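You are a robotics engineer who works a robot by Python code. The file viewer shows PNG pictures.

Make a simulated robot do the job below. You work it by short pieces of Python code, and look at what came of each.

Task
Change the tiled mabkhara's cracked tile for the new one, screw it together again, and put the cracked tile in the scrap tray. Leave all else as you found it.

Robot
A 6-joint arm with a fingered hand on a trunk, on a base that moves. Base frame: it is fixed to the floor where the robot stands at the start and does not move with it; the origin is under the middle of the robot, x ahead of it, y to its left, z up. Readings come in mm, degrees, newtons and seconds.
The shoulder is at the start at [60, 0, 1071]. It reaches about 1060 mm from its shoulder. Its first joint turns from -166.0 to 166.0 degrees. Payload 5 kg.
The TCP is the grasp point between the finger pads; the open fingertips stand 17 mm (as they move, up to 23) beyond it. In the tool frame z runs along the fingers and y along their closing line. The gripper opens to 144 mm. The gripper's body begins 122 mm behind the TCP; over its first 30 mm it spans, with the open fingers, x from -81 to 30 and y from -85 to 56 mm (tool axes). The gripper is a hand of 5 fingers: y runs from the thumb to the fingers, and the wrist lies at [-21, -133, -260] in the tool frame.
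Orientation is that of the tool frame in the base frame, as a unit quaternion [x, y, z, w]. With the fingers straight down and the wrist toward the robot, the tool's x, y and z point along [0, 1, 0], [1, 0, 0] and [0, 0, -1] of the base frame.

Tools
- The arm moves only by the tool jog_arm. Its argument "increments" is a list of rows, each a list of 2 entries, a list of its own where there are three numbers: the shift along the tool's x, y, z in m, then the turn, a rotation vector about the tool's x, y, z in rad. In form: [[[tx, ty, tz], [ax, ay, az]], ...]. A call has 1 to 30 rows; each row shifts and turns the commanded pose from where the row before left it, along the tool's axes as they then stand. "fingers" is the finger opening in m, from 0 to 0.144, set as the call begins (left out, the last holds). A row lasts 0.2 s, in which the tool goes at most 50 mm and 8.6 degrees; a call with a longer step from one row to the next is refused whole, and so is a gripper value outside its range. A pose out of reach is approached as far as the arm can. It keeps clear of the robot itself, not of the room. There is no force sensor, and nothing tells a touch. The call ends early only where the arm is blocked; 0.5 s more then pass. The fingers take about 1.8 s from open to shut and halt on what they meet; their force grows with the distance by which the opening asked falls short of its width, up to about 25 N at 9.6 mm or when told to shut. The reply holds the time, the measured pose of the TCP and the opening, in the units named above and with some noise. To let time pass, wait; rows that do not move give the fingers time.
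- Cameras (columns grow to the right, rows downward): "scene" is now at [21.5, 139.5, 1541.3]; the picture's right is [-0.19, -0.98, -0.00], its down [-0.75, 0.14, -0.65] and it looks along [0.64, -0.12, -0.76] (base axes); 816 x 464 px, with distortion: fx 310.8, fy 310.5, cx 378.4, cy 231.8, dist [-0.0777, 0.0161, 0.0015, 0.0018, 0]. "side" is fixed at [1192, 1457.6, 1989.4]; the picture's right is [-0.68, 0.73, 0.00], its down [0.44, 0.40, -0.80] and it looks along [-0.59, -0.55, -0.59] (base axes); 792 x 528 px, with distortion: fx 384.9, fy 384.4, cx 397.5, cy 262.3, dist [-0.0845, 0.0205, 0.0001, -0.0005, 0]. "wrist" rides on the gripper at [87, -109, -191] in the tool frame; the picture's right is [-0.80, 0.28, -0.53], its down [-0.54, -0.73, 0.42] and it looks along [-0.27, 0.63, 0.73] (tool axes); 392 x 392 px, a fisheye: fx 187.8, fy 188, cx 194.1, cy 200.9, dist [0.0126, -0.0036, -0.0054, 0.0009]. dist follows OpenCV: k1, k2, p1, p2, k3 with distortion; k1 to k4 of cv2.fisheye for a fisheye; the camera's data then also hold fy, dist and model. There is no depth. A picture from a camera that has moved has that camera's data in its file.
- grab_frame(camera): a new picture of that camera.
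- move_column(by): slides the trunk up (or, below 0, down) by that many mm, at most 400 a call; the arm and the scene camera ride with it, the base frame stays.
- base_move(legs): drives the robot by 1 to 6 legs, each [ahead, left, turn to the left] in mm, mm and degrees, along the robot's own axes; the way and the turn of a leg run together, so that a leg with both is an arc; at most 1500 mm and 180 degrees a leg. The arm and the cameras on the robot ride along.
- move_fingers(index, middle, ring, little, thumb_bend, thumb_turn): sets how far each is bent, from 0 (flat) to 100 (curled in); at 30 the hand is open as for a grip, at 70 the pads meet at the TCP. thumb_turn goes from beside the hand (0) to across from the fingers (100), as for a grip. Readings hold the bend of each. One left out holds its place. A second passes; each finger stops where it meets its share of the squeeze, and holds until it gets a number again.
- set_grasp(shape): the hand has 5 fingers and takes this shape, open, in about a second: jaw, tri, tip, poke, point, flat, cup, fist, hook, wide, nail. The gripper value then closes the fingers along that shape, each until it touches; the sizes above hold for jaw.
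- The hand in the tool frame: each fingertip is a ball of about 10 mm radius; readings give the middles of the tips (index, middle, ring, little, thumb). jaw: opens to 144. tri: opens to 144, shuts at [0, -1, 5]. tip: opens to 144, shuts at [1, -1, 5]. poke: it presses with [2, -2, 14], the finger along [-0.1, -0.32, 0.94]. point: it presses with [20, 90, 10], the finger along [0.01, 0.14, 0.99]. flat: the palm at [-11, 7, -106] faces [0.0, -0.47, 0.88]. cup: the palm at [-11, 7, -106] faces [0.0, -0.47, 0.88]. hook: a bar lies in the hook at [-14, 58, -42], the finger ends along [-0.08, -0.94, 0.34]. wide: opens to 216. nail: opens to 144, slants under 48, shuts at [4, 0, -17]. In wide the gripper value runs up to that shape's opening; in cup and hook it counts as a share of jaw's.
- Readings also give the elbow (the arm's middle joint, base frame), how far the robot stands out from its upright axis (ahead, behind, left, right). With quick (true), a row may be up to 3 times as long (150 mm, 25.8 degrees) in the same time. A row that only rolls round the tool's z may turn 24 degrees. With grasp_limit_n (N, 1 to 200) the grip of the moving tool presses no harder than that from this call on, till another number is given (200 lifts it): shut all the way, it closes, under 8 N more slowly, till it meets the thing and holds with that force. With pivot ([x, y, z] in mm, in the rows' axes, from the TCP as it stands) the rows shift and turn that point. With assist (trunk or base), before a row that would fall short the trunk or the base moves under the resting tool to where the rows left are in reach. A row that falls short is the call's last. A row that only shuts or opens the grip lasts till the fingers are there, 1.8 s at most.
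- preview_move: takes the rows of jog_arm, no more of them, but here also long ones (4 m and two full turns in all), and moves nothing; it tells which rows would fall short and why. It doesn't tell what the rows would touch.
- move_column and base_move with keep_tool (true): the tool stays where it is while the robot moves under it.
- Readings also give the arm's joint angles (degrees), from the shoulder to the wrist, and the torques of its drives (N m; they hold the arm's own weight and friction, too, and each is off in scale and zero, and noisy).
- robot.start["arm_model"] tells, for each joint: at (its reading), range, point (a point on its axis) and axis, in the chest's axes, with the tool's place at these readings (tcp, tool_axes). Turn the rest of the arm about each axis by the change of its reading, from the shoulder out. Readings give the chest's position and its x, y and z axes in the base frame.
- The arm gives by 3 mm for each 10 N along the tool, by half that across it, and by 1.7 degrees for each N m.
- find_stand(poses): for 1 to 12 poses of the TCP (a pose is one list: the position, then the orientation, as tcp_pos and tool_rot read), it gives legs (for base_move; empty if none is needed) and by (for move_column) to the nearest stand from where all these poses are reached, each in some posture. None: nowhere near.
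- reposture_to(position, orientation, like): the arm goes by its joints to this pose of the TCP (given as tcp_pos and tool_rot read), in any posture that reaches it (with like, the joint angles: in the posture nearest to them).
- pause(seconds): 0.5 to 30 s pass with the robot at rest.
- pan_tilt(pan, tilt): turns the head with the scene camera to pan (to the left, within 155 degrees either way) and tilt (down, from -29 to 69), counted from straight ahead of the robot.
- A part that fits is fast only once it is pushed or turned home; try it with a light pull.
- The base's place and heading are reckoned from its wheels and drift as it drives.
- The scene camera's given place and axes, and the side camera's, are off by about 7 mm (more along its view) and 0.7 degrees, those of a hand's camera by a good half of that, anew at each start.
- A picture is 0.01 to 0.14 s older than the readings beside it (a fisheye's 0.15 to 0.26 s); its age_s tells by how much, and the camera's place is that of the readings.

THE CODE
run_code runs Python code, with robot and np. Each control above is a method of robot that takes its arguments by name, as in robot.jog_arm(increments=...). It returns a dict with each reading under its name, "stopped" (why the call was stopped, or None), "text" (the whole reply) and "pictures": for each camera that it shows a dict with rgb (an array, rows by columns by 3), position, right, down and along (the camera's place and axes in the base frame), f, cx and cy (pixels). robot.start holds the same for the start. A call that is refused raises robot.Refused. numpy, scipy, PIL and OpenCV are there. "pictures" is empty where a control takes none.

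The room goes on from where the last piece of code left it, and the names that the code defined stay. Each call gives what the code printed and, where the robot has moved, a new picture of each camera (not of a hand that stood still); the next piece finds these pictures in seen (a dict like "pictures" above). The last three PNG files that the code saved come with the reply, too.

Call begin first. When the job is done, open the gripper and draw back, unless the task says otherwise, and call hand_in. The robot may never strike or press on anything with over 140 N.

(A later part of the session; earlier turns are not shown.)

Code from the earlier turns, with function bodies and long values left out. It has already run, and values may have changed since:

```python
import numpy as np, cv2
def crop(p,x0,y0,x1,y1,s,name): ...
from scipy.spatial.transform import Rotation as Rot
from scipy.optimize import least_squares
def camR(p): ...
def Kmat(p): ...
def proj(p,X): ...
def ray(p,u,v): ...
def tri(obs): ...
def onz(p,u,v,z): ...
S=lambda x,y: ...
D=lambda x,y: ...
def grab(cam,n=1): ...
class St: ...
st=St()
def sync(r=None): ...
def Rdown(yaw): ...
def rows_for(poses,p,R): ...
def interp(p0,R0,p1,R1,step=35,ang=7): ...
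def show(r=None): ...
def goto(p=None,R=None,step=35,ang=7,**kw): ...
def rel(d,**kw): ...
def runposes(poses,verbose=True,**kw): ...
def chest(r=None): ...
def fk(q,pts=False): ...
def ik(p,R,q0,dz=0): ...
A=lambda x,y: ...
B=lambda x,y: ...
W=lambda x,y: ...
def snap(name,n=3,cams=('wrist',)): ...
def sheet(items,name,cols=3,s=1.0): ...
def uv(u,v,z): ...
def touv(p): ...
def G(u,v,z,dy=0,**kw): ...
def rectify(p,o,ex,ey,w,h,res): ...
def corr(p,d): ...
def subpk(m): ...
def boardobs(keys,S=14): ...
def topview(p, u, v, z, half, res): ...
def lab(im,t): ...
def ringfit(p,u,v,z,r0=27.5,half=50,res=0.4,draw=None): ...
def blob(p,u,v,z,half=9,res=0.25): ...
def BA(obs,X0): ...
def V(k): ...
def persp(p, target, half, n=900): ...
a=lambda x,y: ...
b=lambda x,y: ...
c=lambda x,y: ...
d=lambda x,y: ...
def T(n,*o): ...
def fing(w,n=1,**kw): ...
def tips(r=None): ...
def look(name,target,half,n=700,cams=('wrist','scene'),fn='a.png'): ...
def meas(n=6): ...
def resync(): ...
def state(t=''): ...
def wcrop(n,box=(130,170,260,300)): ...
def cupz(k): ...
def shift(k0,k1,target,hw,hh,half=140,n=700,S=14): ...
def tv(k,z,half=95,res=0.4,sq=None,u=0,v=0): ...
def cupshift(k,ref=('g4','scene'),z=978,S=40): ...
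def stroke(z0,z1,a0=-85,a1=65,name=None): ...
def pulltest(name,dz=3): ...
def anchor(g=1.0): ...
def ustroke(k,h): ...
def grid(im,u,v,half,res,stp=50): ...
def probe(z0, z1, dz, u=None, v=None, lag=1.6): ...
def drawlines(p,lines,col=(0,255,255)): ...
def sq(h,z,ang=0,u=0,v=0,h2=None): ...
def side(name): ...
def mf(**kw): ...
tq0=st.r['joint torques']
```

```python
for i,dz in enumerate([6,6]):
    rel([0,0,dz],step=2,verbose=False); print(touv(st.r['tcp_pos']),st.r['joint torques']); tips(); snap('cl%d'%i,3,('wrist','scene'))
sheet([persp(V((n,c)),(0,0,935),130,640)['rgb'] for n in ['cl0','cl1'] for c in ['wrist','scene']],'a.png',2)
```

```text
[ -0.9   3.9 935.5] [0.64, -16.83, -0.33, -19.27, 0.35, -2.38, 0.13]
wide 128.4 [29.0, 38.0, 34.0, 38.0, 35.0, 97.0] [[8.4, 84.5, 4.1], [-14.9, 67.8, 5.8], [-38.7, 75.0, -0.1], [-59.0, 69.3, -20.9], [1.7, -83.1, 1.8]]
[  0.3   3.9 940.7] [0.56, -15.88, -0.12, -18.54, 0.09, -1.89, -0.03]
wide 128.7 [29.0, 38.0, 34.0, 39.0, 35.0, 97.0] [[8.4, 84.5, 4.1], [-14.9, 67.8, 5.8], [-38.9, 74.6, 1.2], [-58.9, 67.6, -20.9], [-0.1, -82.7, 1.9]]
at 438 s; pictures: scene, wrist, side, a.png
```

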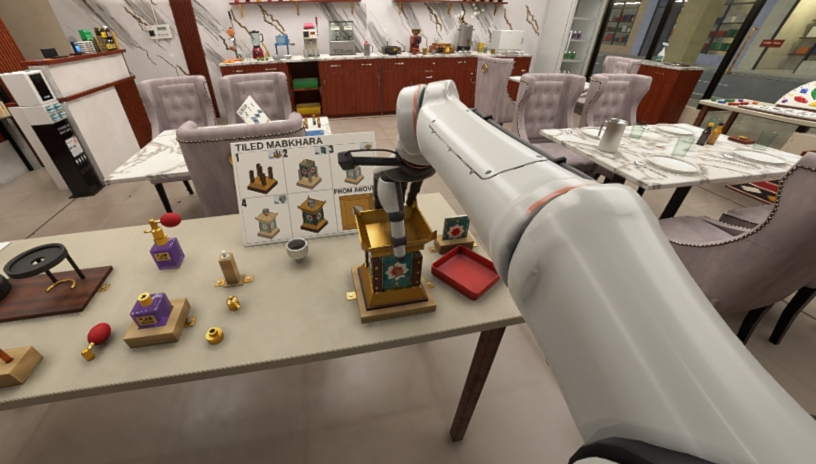

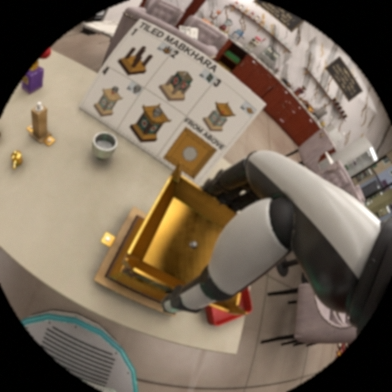

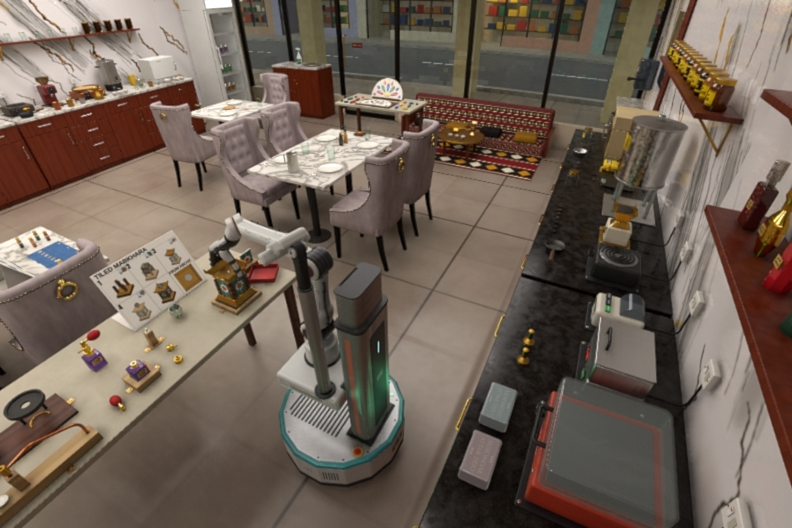

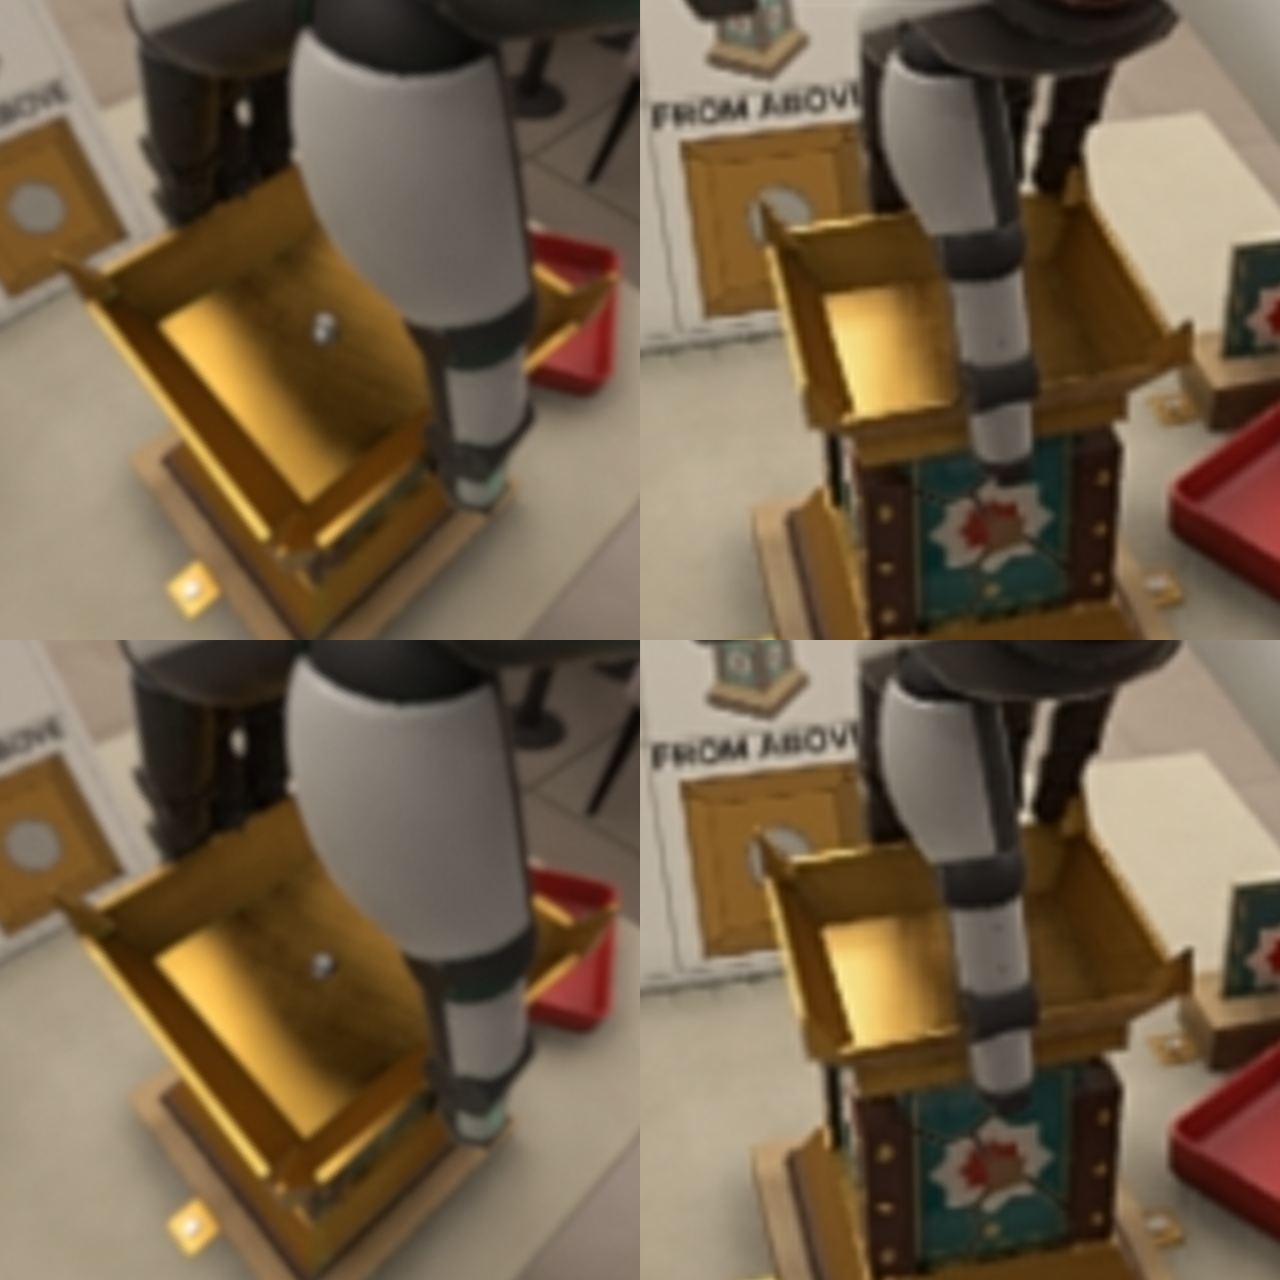

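```python
CM={'hBL':(71,71,964),'hBR':(71,-71,964),'hFR':(-71,-71,964),'hFL':(-71,71,964),'fBL':(48.5,48.5,921),'fFL':(-48.5,48.5,921),'fBR':(48.5,-48.5,921),'fFR':(-48.5,-48.5,921),'pFL':(-52.5,52.5,909),'pFR':(-52.5,-52.5,909)}
def cpts(x,Q): return Rot.from_rotvec(np.radians(x[3:])).apply(np.array(Q,float)-[0,0,915])+x[:3]
def cfit(ob,x0=(0,0,920,0,0,0)):
    f=lambda x:np.concatenate([proj(p,uv(*cpts(x,[CM[n]])[0]))[0]-[a,b] for p,n,a,b in ob])
    s=least_squares(f,x0,loss='soft_l1',f_scale=2); print('crown',s.x,'res',s.fun.round(0)); return s.x
def cdraw(p,x): return drawlines(p,[cpts(x,L) for L in [sq(70.5,943),sq(71,964),sq(48.5,921),sq(52.5,909)]])
pw=persp(V(('cl1','wrist')),(0,0,935),130,640);ps=persp(V(('cl1','scene')),(0,0,935),130,640)
x=cfit([(pw,'hBL',55,258),(pw,'hFR',618,263),(pw,'fBL',157,322),(pw,'fFL',305,500),(ps,'hBL',118,188),(ps,'hFR',550,310),(ps,'pFL',226,455),(ps,'pFR',487,412),(ps,'fBL',184,286)])
sheet([cdraw(pw,x),cdraw(ps,x)],'a.png',2)
```

```text
crown [ -3.8  -0.6 924.1  -2.3   2.3  -1.6] res [-4. -6. -1.  8.  8.  3.  4. -6. -1. -1.  1. -1. -6.  2. -1. -2.  3.  6.]
at 438 s; pictures: a.png
```

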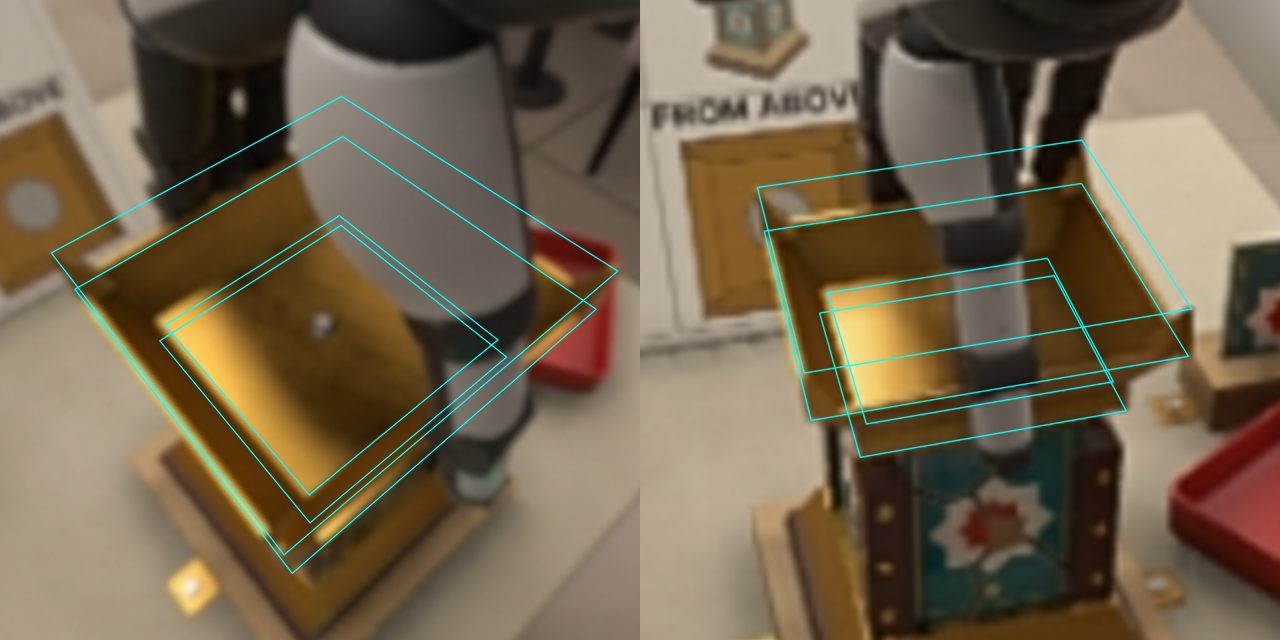

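```python
def uvvec(w): return uv(*w)-uv(0,0,0)
def turn_about(c,rv,**kw):
    Q=Rot.from_rotvec(np.radians(uvvec(rv))); C=uv(*c); return goto(C+Q.apply(st.p-C),Q*st.R,**kw)
turn_about((-2,0,922),(2,-2,0),ang=1,verbose=False); print(touv(st.r['tcp_pos'])-touv(st.p),st.r['joint torques'])
for i in range(5):
    rel([0,0,5],step=2.5,verbose=False); e=touv(st.r['tcp_pos'])-touv(st.p); print(touv(st.r['tcp_pos']),e,st.r['joint torques']); 
    if e[2]<-5: break
tips(); snap('cl2',3,('wrist','scene'))
sheet([persp(V((n,c)),(0,0,945),130,800)['rgb'] for n in ['cl2'] for c in ['wrist','scene']],'a.png',2)
```

```text
[ 1.2  1.  -0.4] [0.36, -16.04, -0.65, -18.02, 0.39, -1.98, 0.03]
[ -0.7   3.5 944.6] [ 1.   0.2 -3.5] [0.91, -16.14, -0.45, -18.89, 0.13, -1.86, -0.05]
[ -1.6   2.6 952.5] [ 0.1 -0.7 -0.6] [-0.58, -14.52, -0.15, -18.67, 0.64, -2.33, 0.12]
[ -1.3   3.2 957.4] [ 0.4 -0.  -0.7] [-0.43, -14.13, -0.3, -19.03, 0.69, -2.27, 0.16]
[ -0.3   3.1 963.1] [ 1.4 -0.2 -0. ] [-0.26, -15.58, -0.8, -18.54, 0.83, -2.27, 0.09]
[ -0.1   2.8 966.6] [ 1.6 -0.4 -1.5] [-0.56, -15.0, -0.66, -18.62, 0.68, -2.25, 0.1]
wide 128.3 [29.0, 38.0, 35.0, 38.0, 35.0, 97.0] [[7.2, 83.5, 3.9], [-14.9, 67.8, 5.8], [-38.9, 74.6, 1.2], [-59.4, 70.7, -20.6], [0.1, -83.9, 2.1]]
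at 443 s; pictures: scene, wrist, side, a.png
```

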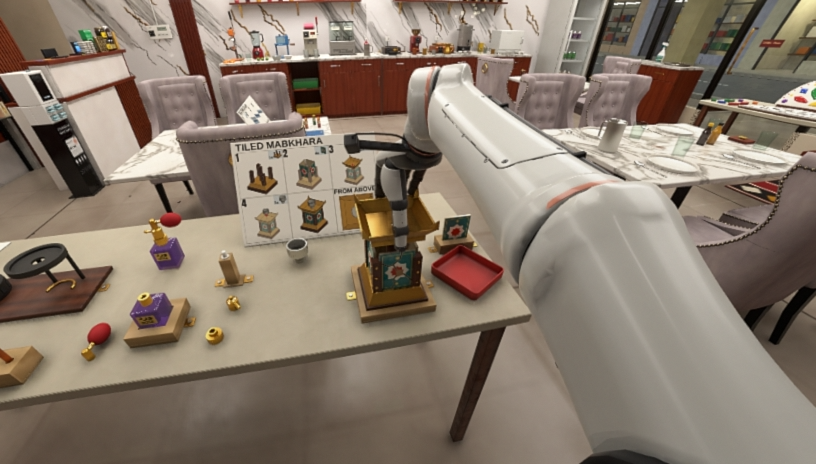

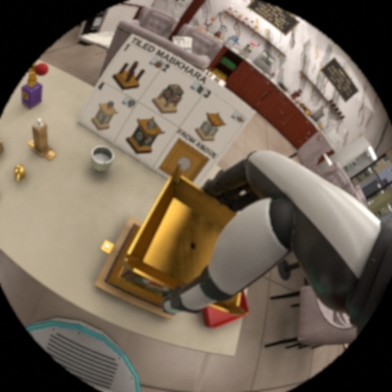

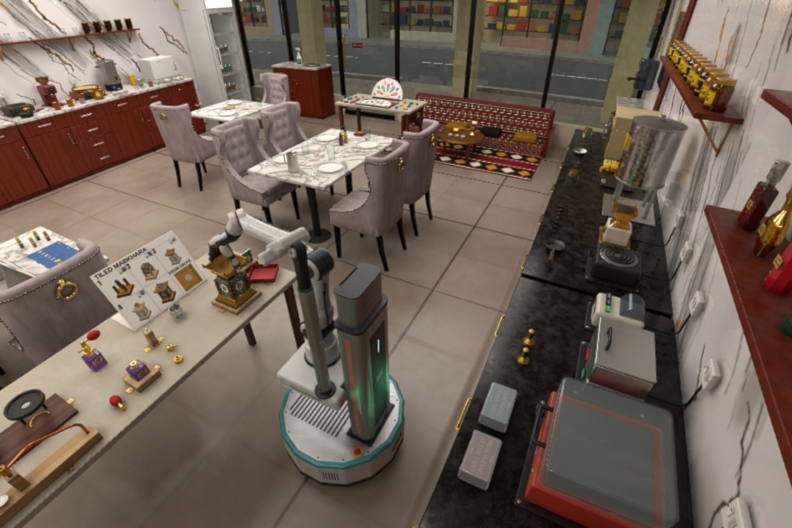

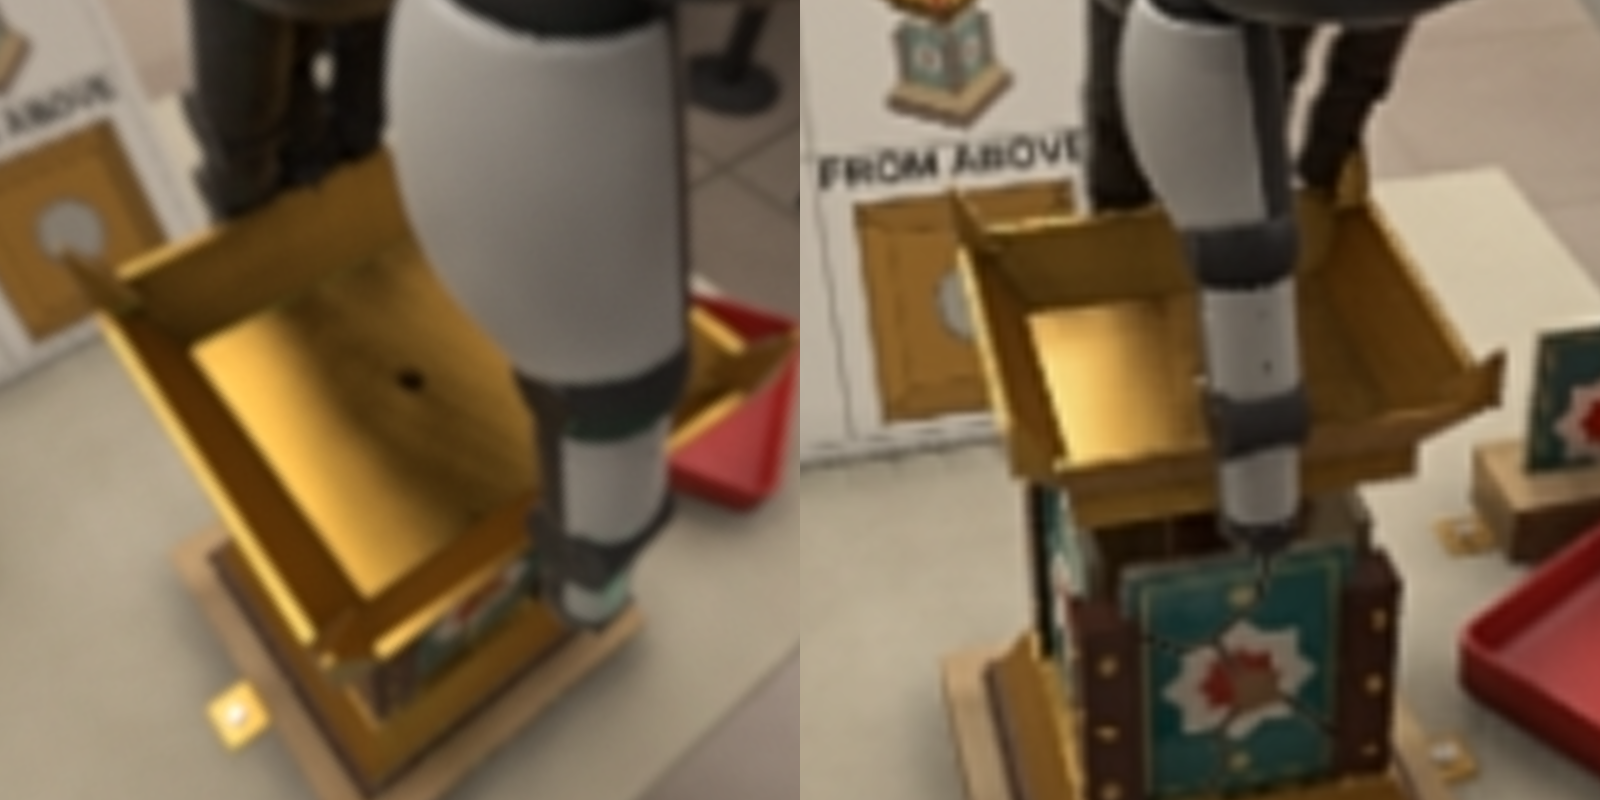

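```python
rel([0,0,30],step=8); Rc=st.R
goto(uv(-15,215,1000),Rc,step=14); tips(); anchor(0.5)
goto(uv(-15,215,800),Rc,step=14); tips(); anchor(0.5)
snap('cd0',3,('wrist','scene'))
print(probe(790,774,2))
snap('cd1',3,('wrist','scene'))
sheet([persp(V((n,c)),(-15,212,790),130,640)['rgb'] for n in ['cd1'] for c in ['wrist','scene']],'a.png',2)
```

```text
t 444.5 tcp [701.7, -44.0, 997.5] err [ 1.6 -0.3 -0.6] [ 0.2 -0.   0.1] w 128.3 q [5.4, -14.2, 0.0, 97.2, -13.9, 68.8, -23.6] stop None
t 448.7 tcp [901.8, 21.0, 999.0] err [ 0.2 -1.9 -1. ] [ 0.2 -0.   0.1] w 128.5 q [-27.6, -9.5, 0.0, 92.5, -38.7, 73.5, 12.4] stop None
wide 128.5 [31.0, 38.0, 35.0, 39.0, 35.0, 97.0] [[7.8, 81.5, 5.1], [-15.2, 67.3, 5.6], [-38.9, 74.3, 1.3], [-61.4, 68.6, -21.2], [0.1, -83.9, 2.1]]
t 452.2 tcp [899.6, 22.2, 798.8] err [-2.  -0.7 -1.2] [-0.2  0.2  0.2] w 128.6 q [-27.7, -8.9, 0.0, 120.2, -39.5, 41.9, 37.1] stop None
wide 128.6 [31.0, 38.0, 35.0, 39.0, 35.0, 97.0] [[7.8, 81.5, 5.1], [-15.2, 67.3, 5.6], [-38.9, 74.3, 1.3], [-60.0, 68.6, -21.4], [0.1, -83.9, 2.1]]
790.0 [-14.3 213.5 789.9] -0.1 -18.02 -17.79 128.6 [np.float64(5.1), np.float64(5.6), np.float64(2.1)]
788.0 [-14.2 214.7 787.4] -0.6 -17.39 -18.18 127.9 [np.float64(4.2), np.float64(5.6), np.float64(2.0)]
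786.0 [-15.8 214.4 786. ] 0.0 -18.72 -18.16 128.0 [np.float64(4.2), np.float64(5.6), np.float64(2.0)]
784.0 [-15.8 214.1 784.2] 0.2 -17.71 -18.15 128.5 [np.float64(5.0), np.float64(5.6), np.float64(1.6)]
782.0 [-16.2 214.1 783.7] 1.7 -14.68 -15.89 128.5 [np.float64(5.0), np.float64(5.6), np.float64(1.6)]
True
at 456 s; pictures: scene, wrist, side, a.png
```

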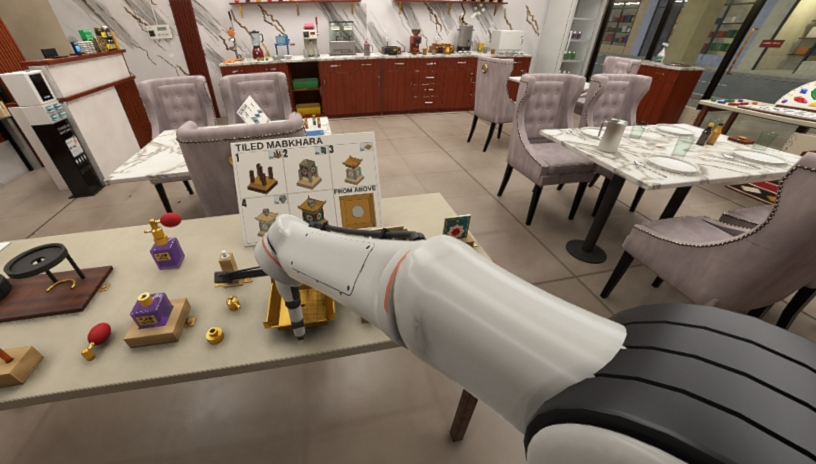

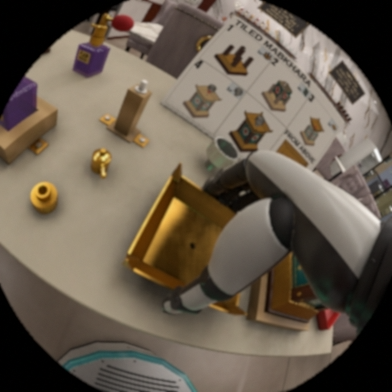

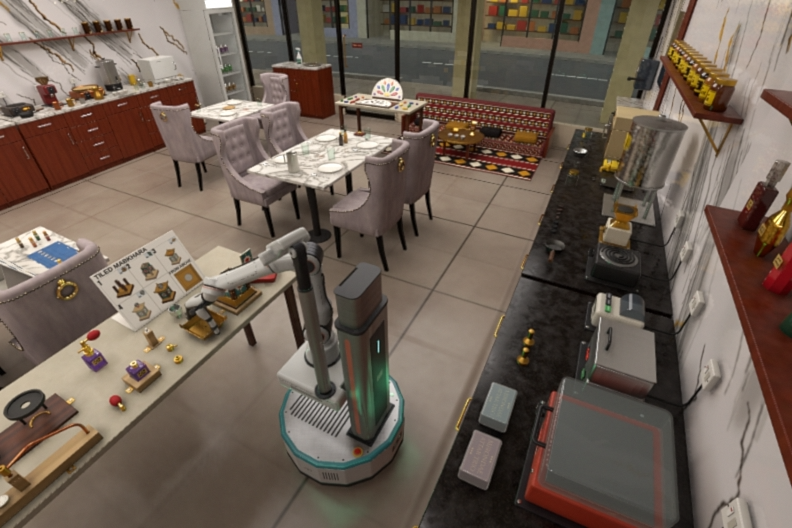

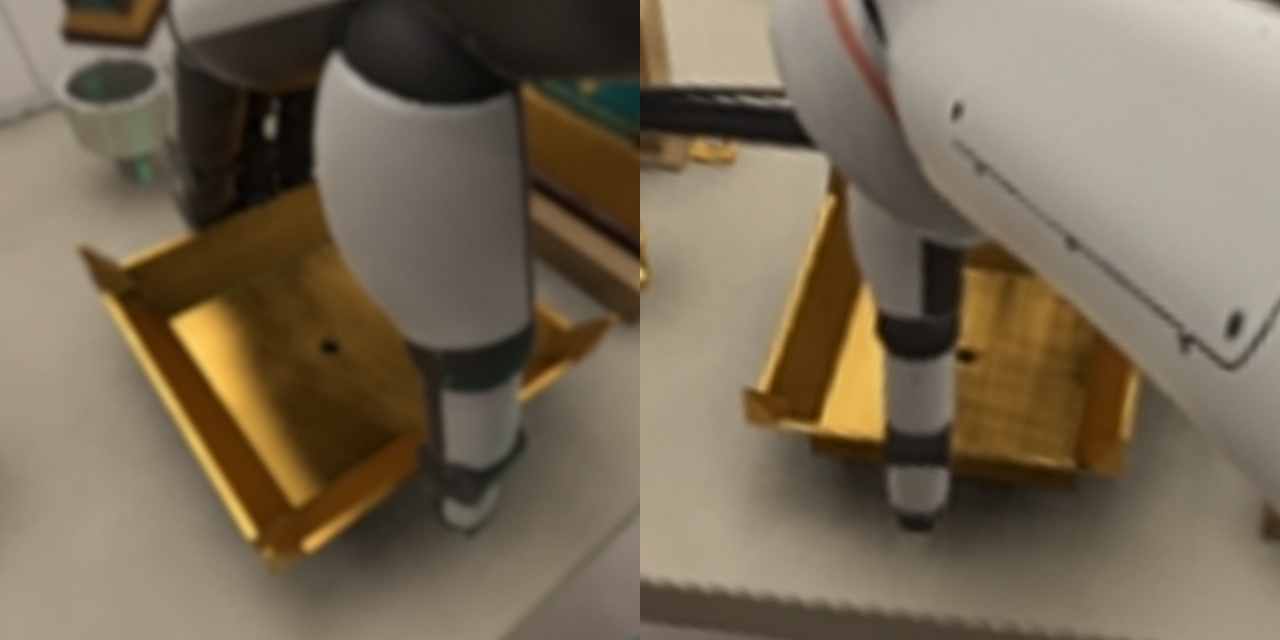

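```python
rel([0,0,1.5],verbose=False)
for w in [140,150,160,172]: fing(w,2)
tips(); anchor(); rel([0,0,70],step=12); G(-15,215,1010,0,step=25); snap('cd2',3,('wrist','scene'))
st.r=robot.set_grasp(shape='tri'); fing(100,2)
G(0,0,1010,0); anchor(0.5); G(0,0,985,0); snap('o1',4,('wrist','scene'))
G(60,-70,985,0); snap('o2',4,('wrist','scene'))
G(0,-30,975,50); snap('o3',4,('wrist','scene'))
G(-30,0,975,-50); snap('o4',4,('wrist','scene'))
G(-60,-200,990,20); snap('o5',4,('wrist','scene'))
sheet([persp(V(k),(0,0,890),100,640)['rgb'] for k in [('o1','wrist'),('o2','wrist'),('o3','wrist'),('o4','wrist'),('o5','wrist'),('o5','scene')]],'a.png',3)
```

```text
wide 171.2 [25.0, 25.0, 24.0, 20.0, 0.0, 100.0] [[9.1, 96.2, -3.9], [-15.6, 96.2, -3.1], [-39.1, 96.1, -7.9], [-60.2, 89.8, -34.2], [-0.1, -96.5, -5.0]]
t 463.0 tcp [899.7, 23.1, 854.7] err [-1.   1.   1.3] [-0. -0. -0.] w 171.5 q [-27.7, -10.9, 0.0, 114.3, -37.6, 50.3, 29.2] stop None
t 464.9 tcp [900.2, 23.8, 1011.2] err [-1.4  0.9  1.2] [-0.1 -0.5 -0.1] w 171.5 q [-27.6, -7.7, 0.0, 88.4, -39.9, 78.4, 8.3] stop None
t 470.1 tcp [695.6, -44.8, 1008.4] err [-1.8  1.4 -1.6] [ 0.  -0.3 -0.1] w 100.2 q [5.1, -12.5, 0.0, 93.2, -17.0, 73.4, -25.6] stop None
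t 470.8 tcp [697.5, -46.2, 986.1] err [0.1 0.  1.1] [ 0.  -0.3 -0.1] w 100.2 q [5.0, -13.2, 0.0, 97.2, -15.6, 69.4, -24.3] stop None
t 472.3 tcp [644.2, -122.9, 984.8] err [-0.7 -0.9 -0.2] [ 0.4 -0.2  0. ] w 100.2 q [13.6, -1.4, 0.0, 85.5, -10.3, 70.9, -35.0] stop None
t 474.9 tcp [668.7, -53.2, 976.0] err [0.3 0.6 1. ] [-0.2  0.  -0. ] w 100.2 q [20.1, 0.9, 0.0, 84.4, 4.8, 98.1, -101.0] stop None
t 479.1 tcp [690.5, -16.7, 975.6] err [0.7 0.5 0.6] [-0.1 -0.1 -0.3] w 100.2 q [-12.4, -12.0, 0.0, 97.5, -61.0, 92.9, 37.7] stop None
t 482.2 tcp [488.7, -37.5, 990.7] err [-0.   1.4  0.7] [ 0.  -0.1  0.1] w 100.2 q [41.3, -4.1, 0.0, 87.6, 4.5, 93.9, -90.6] stop None
at 483 s; pictures: scene, wrist, side, a.png
```

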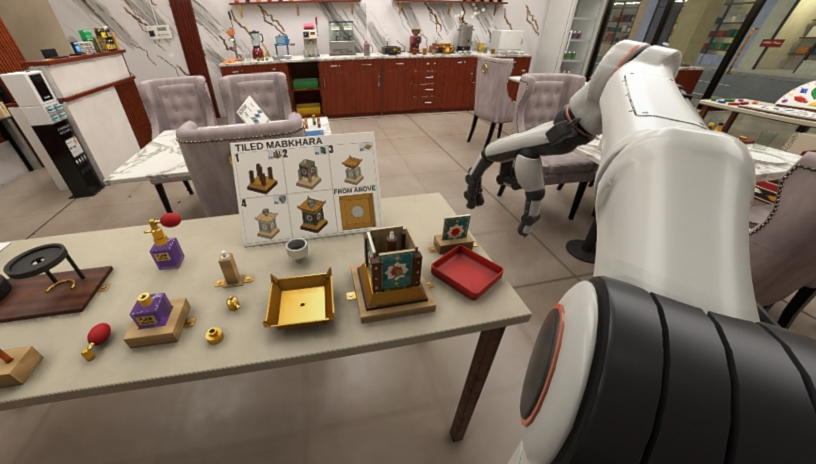

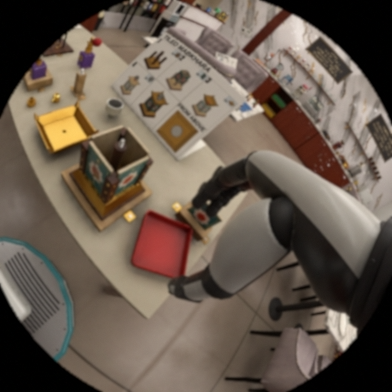

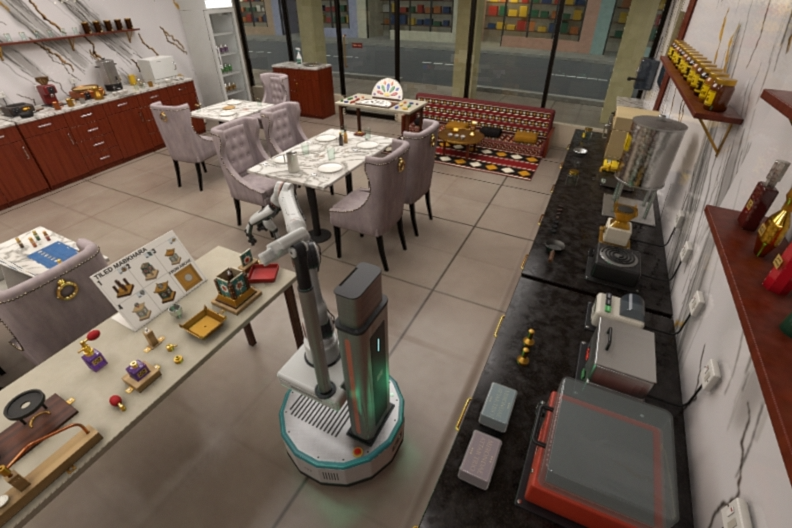

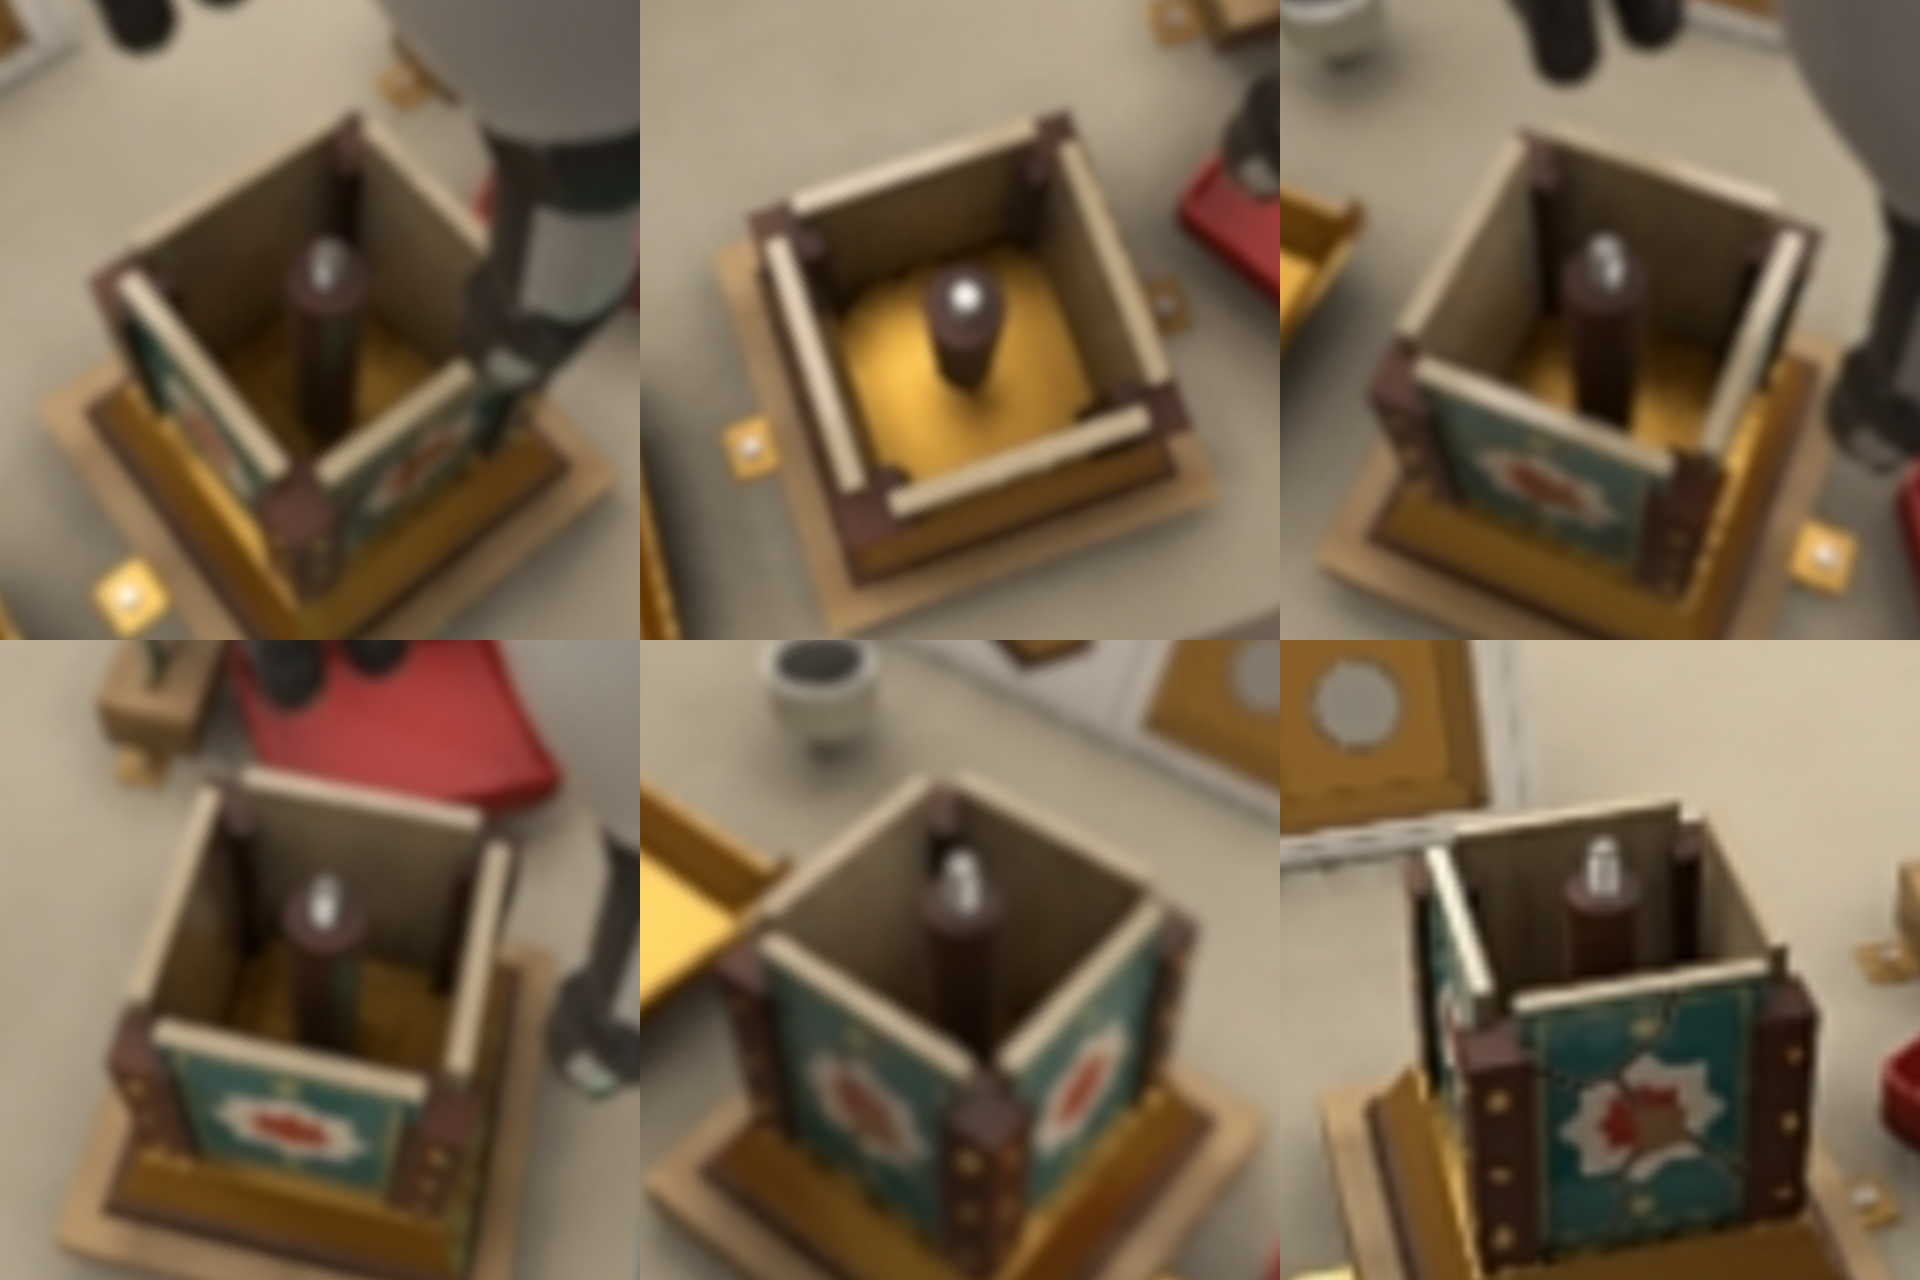

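```python
PP={k:persp(V(k),(0,0,890),100,640) for k in [('o1','wrist'),('o2','wrist'),('o3','wrist'),('o4','wrist'),('o5','wrist'),('o5','scene')]}
pl=list(PP.values()); o=lambda i,x,y:(pl[i],x-640*(i%3),y-640*(i//3))
T('front L',o(0,322,477),o(1,893,508),o(2,1418,368),o(3,456,1072),o(4,764,942),o(5,1518,1003))
T('front R',o(1,1150,414),o(2,1674,468),o(3,502,843),o(4,970,1072),o(5,1765,964))
T('left F',o(0,281,473),o(1,854,490),o(2,1404,334),o(3,426,1092),o(5,1483,993))
T('left B',o(0,127,280),o(1,776,240),o(3,156,1030),o(5,1435,848))
T('stud',o(0,326,252),o(1,965,293),o(2,1606,245),o(3,325,890),o(4,961,858),o(5,1604,843))
T('post top',o(0,326,280),o(1,965,302),o(2,1606,281),o(3,325,920),o(4,961,903),o(5,1603,890))
G(-60,-60,1020,20); G(0,0,1020,75); ims=[]
for w in [30,20,6]:
    fing(w,2); tips(); side('tri%d'%w)
sheet(ims,'a.png',3)
```

```text
front L [-46.8  36.  915.1] 5.2
front R [-46.6 -39.5 915.6] 4.9
left F [-39.5  44.4 915.8] 4.0
left B [ 35.   44.4 915.9] 1.9
stud [ -1.   -0.7 934.2] 7.2
post top [ -0.8  -1.1 916.4] 5.4
t 484.1 tcp [624.4, -2.3, 1021.0] err [0.3 1.1 1. ] [ 0.2  0.2 -0.3] w 100.2 q [22.9, -14.8, 0.0, 93.5, -1.0, 87.9, -69.3] stop None
t 486.3 tcp [696.9, -46.8, 1020.7] err [-0.5 -0.6  0.7] [-0.  -0.2 -0.2] w 100.2 q [16.8, 11.7, 0.0, 65.1, -6.6, 126.4, -127.6] stop None
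tri 29.8 [62.0, 62.0, 95.0, 96.0, 62.0, 100.0] [[11.8, 24.7, 4.0], [-11.6, 25.2, 5.3], [-35.1, -9.9, -77.9], [-51.1, -11.4, -88.3], [0.4, -26.2, 4.0]]
tri 21.4 [64.0, 64.0, 95.0, 96.0, 64.0, 100.0] [[12.1, 20.0, 7.0], [-11.9, 20.7, 5.4], [-35.1, -9.9, -77.9], [-51.1, -11.4, -88.3], [0.8, -21.3, 4.1]]
tri 7.6 [69.0, 69.0, 95.0, 96.0, 68.0, 100.0] [[11.5, 11.6, 4.8], [-12.0, 11.4, 5.0], [-36.0, -9.4, -78.7], [-51.1, -11.4, -88.3], [-0.4, -12.8, 3.9]]
at 492 s; pictures: scene, wrist, side, a.png
```

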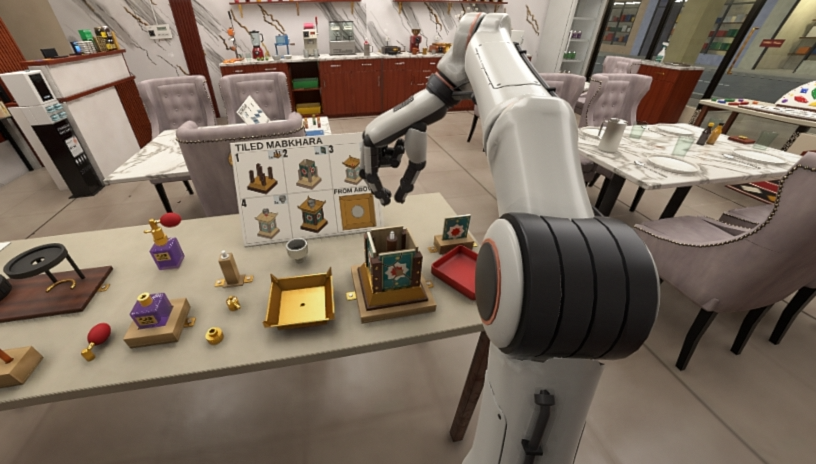

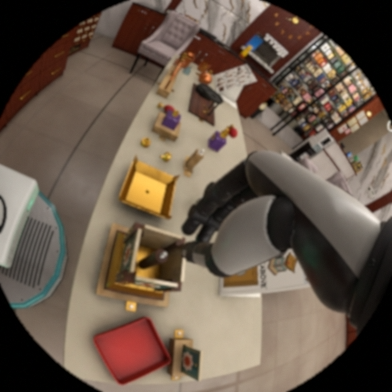

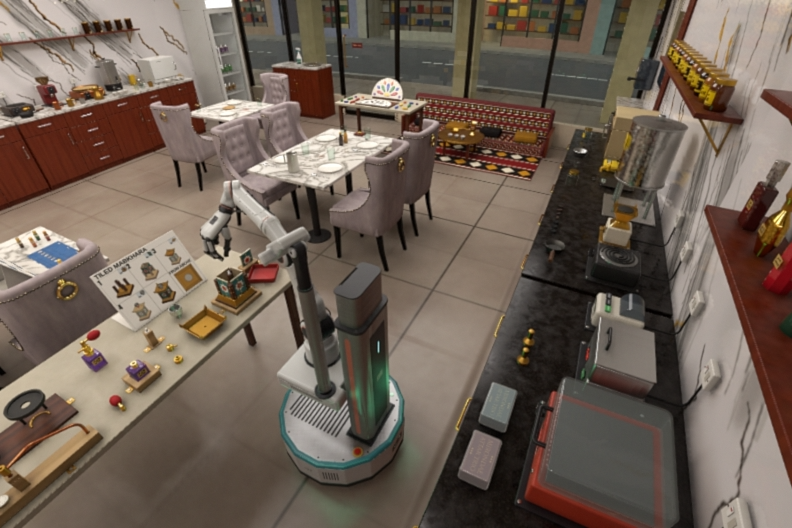

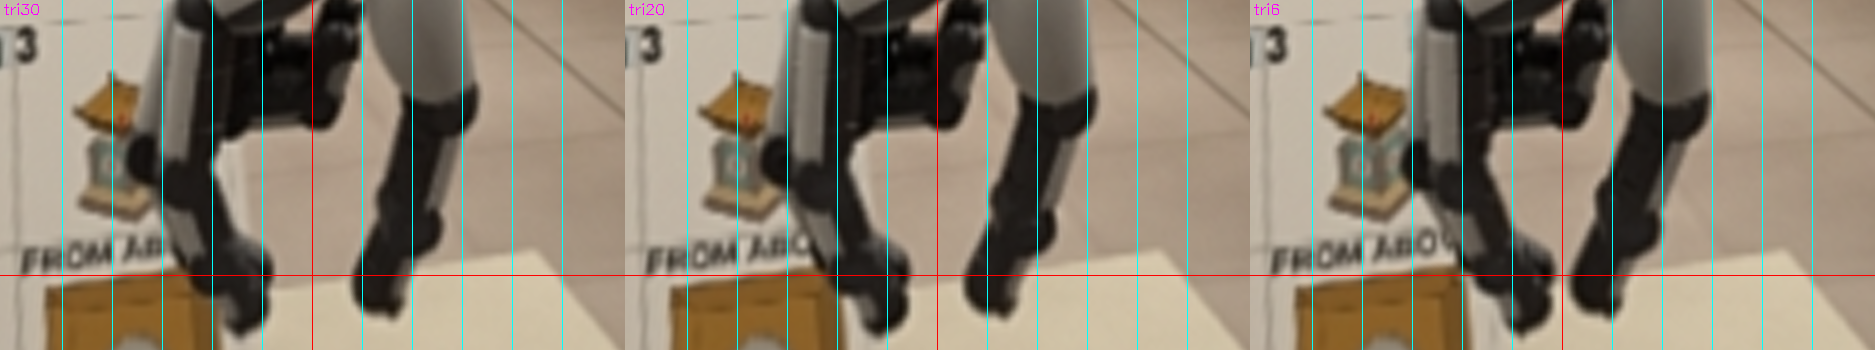

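```python
def Rtilt(dy=0,tilt=0,roll=0): return Rot.from_rotvec(np.radians(uvvec((roll,-tilt,0))))*Rdown(st.yaw+dy)
def GT(u,v,z,dy=0,tilt=0,roll=0,**kw):
    R=Rtilt(dy,tilt,roll); return goto(uv(u,v,z)-R.apply([0,0,5]),R,**kw)
def tipuv(r=None):
    r=r or st.r; R=Rot.from_quat(r['tool_rot']); return touv(np.array(r['tcp_pos'])+R.apply(np.array(r['fingertips'])[[0,1,4]]))
fing(18,2); G(0,0,1010,0); GT(-48,-1.7,960,0,12); anchor(0.5); GT(-48,-1.7,930,0,12,step=10); anchor(0.4); GT(-48,-1.7,929,0,12)
print(tipuv()); snap('p0',4,('wrist','scene'))
def ball(im,p,c,r=10,col=(255,0,0)):
    q=proj(p,uv(*c))[0]; d=np.linalg.norm(uv(*c)-p['position']); cv2.circle(im,tuple(np.round(q*16).astype(int)),int(r*p['f']/d*16),col,1,cv2.LINE_AA,4); return im
ims=[]
for c in ['wrist','scene']:
    p=persp(V(('p0',c)),(-40,0,915),70,700); im=drawlines(p,[sq(3,915.4,0,-46.7,-1.7,38)])
    for t in tipuv(): ball(im,p,t)
    ims.append(im)
sheet(ims,'a.png',2)
```

```text
t 495.8 tcp [696.8, -47.0, 1011.6] err [-0.6 -0.8  1.6] [-0.2 -0.4 -0.6] w 20.4 q [4.9, -12.3, 0.0, 92.9, -17.3, 73.5, -25.0] stop None
STOPPED time_s: 496.7
tcp_pos: [687.6, -11.8, 979.3]
tool_rot: [0.989, 0.125, 0.009, 0.075]
width: 20.4
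shape: tri
bend: [65.0, 65.0, 95.0, 96.0, 64.0, 100.0]
fingertips: [[11.4, 18.9, 5.1], [-12.2, 20.0, 5.6], [-36.0, -9.4, -78.7], [-51.1, -11.4, -88.3], [-0.2, -21.0, 3.9]]
joint angles: [5.9, -25.5, 0.0, 111.3, -10.2, 56.8, -22.2]
joint torques: [-0.65, -9.79, -0.65, -17.7, 0.61, -2.32, 0.18]
elbow: [560.0, 548.8, 1149.1]
out of reach, approached as far as the arm can: row 2 (row 2: the arm would meet the robot's body; short by 20.0 mm and 3.0 degrees)
joints allow a turn about the tool's z of: [130.0, -100.0]
trunk travel left (down, up): [-220.0, 370.0]
robot x, y, heading: [559.8, 492.0, -75.2]
stands out: [589.0, 319.0, 319.0, 319.0]
chest position: [562.9, 492.0, 810.8]
chest axes: [[0.2585, -0.966, -0.0002], [0.966, 0.2585, -0.0004], [0.0004, -0.0001, 1.0]]
head pan, tilt: [-12.0, 34.9]
t 496.7 tcp [687.6, -11.8, 979.3] err [  4.3 -12.6  14.4] [ 3.2  0.9 -0.3] w 20.4 q [5.9, -25.5, 0.0, 111.3, -10.2, 56.8, -22.2] stop None
STOPPED time_s: 497.1
tcp_pos: [686.6, -12.2, 977.1]
tool_rot: [0.989, 0.125, 0.009, 0.075]
width: 20.4
shape: tri
bend: [65.0, 65.0, 95.0, 96.0, 64.0, 100.0]
fingertips: [[11.4, 18.9, 5.1], [-12.2, 20.0, 5.6], [-36.0, -9.4, -78.7], [-51.1, -11.4, -88.3], [-0.2, -21.0, 3.9]]
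joint angles: [6.0, -25.4, 0.0, 111.4, -10.1, 56.8, -22.3]
joint torques: [-0.17, -9.48, -0.51, -17.45, 0.65, -2.3, 0.16]
elbow: [557.6, 547.1, 1146.1]
out of reach, approached as far as the arm can: row 1 (row 1: the arm would meet the robot's body; short by 8.0 mm and 1.0 degrees)
joints allow a turn about the tool's z of: [130.0, -110.0]
trunk travel left (down, up): [-220.0, 370.0]
robot x, y, heading: [559.8, 492.0, -75.2]
stands out: [589.0, 319.0, 319.0, 319.0]
chest position: [562.9, 492.0, 810.8]
chest axes: [[0.2585, -0.966, -0.0002], [0.966, 0.2585, -0.0004], [0.0004, -0.0001, 1.0]]
head pan, tilt: [-12.0, 34.9]
t 497.1 tcp [686.6, -12.2, 977.1] err [  3.3 -13.   42.2] [ 3.2  0.9 -0.3] w 20.4 q [6.0, -25.4, 0.0, 111.4, -10.1, 56.8, -22.3] stop None
STOPPED time_s: 497.4
tcp_pos: [686.5, -12.2, 977.1]
tool_rot: [0.989, 0.125, 0.008, 0.075]
width: 20.4
shape: tri
bend: [65.0, 65.0, 95.0, 96.0, 64.0, 100.0]
fingertips: [[11.4, 18.9, 5.1], [-12.2, 20.0, 5.6], [-36.0, -9.4, -78.7], [-51.1, -11.4, -88.3], [-0.2, -21.0, 3.9]]
joint angles: [6.0, -25.4, 0.0, 111.4, -10.1, 56.8, -22.3]
joint torques: [-0.65, -10.0, -1.25, -18.12, 0.55, -2.31, 0.18]
elbow: [557.6, 547.1, 1146.1]
out of reach, approached as far as the arm can: row 1 (row 1: the arm would meet the robot's body; short by 22.0 mm and 2.0 degrees)
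joints allow a turn about the tool's z of: [130.0, -110.0]
trunk travel left (down, up): [-220.0, 370.0]
robot x, y, heading: [559.8, 492.0, -75.2]
stands out: [589.0, 319.0, 319.0, 319.0]
chest position: [562.9, 492.0, 810.8]
chest axes: [[0.2585, -0.966, -0.0002], [0.966, 0.2585, -0.0004], [0.0004, -0.0001, 1.0]]
head pan, tilt: [-12.0, 34.9]
t 497.4 tcp [686.5, -12.2, 977.1] err [  3.2 -13.   43.2] [ 3.2  1.  -0.3] w 20.4 q [6.0, -25.4, 0.0, 111.4, -10.1, 56.8, -22.3] stop None
[[-16.1   9.4 974.9]
 [-15.1 -14.2 974.6]
 [-55.8  -2.  970.1]]
at 498 s; pictures: scene, wrist, side, a.png
```

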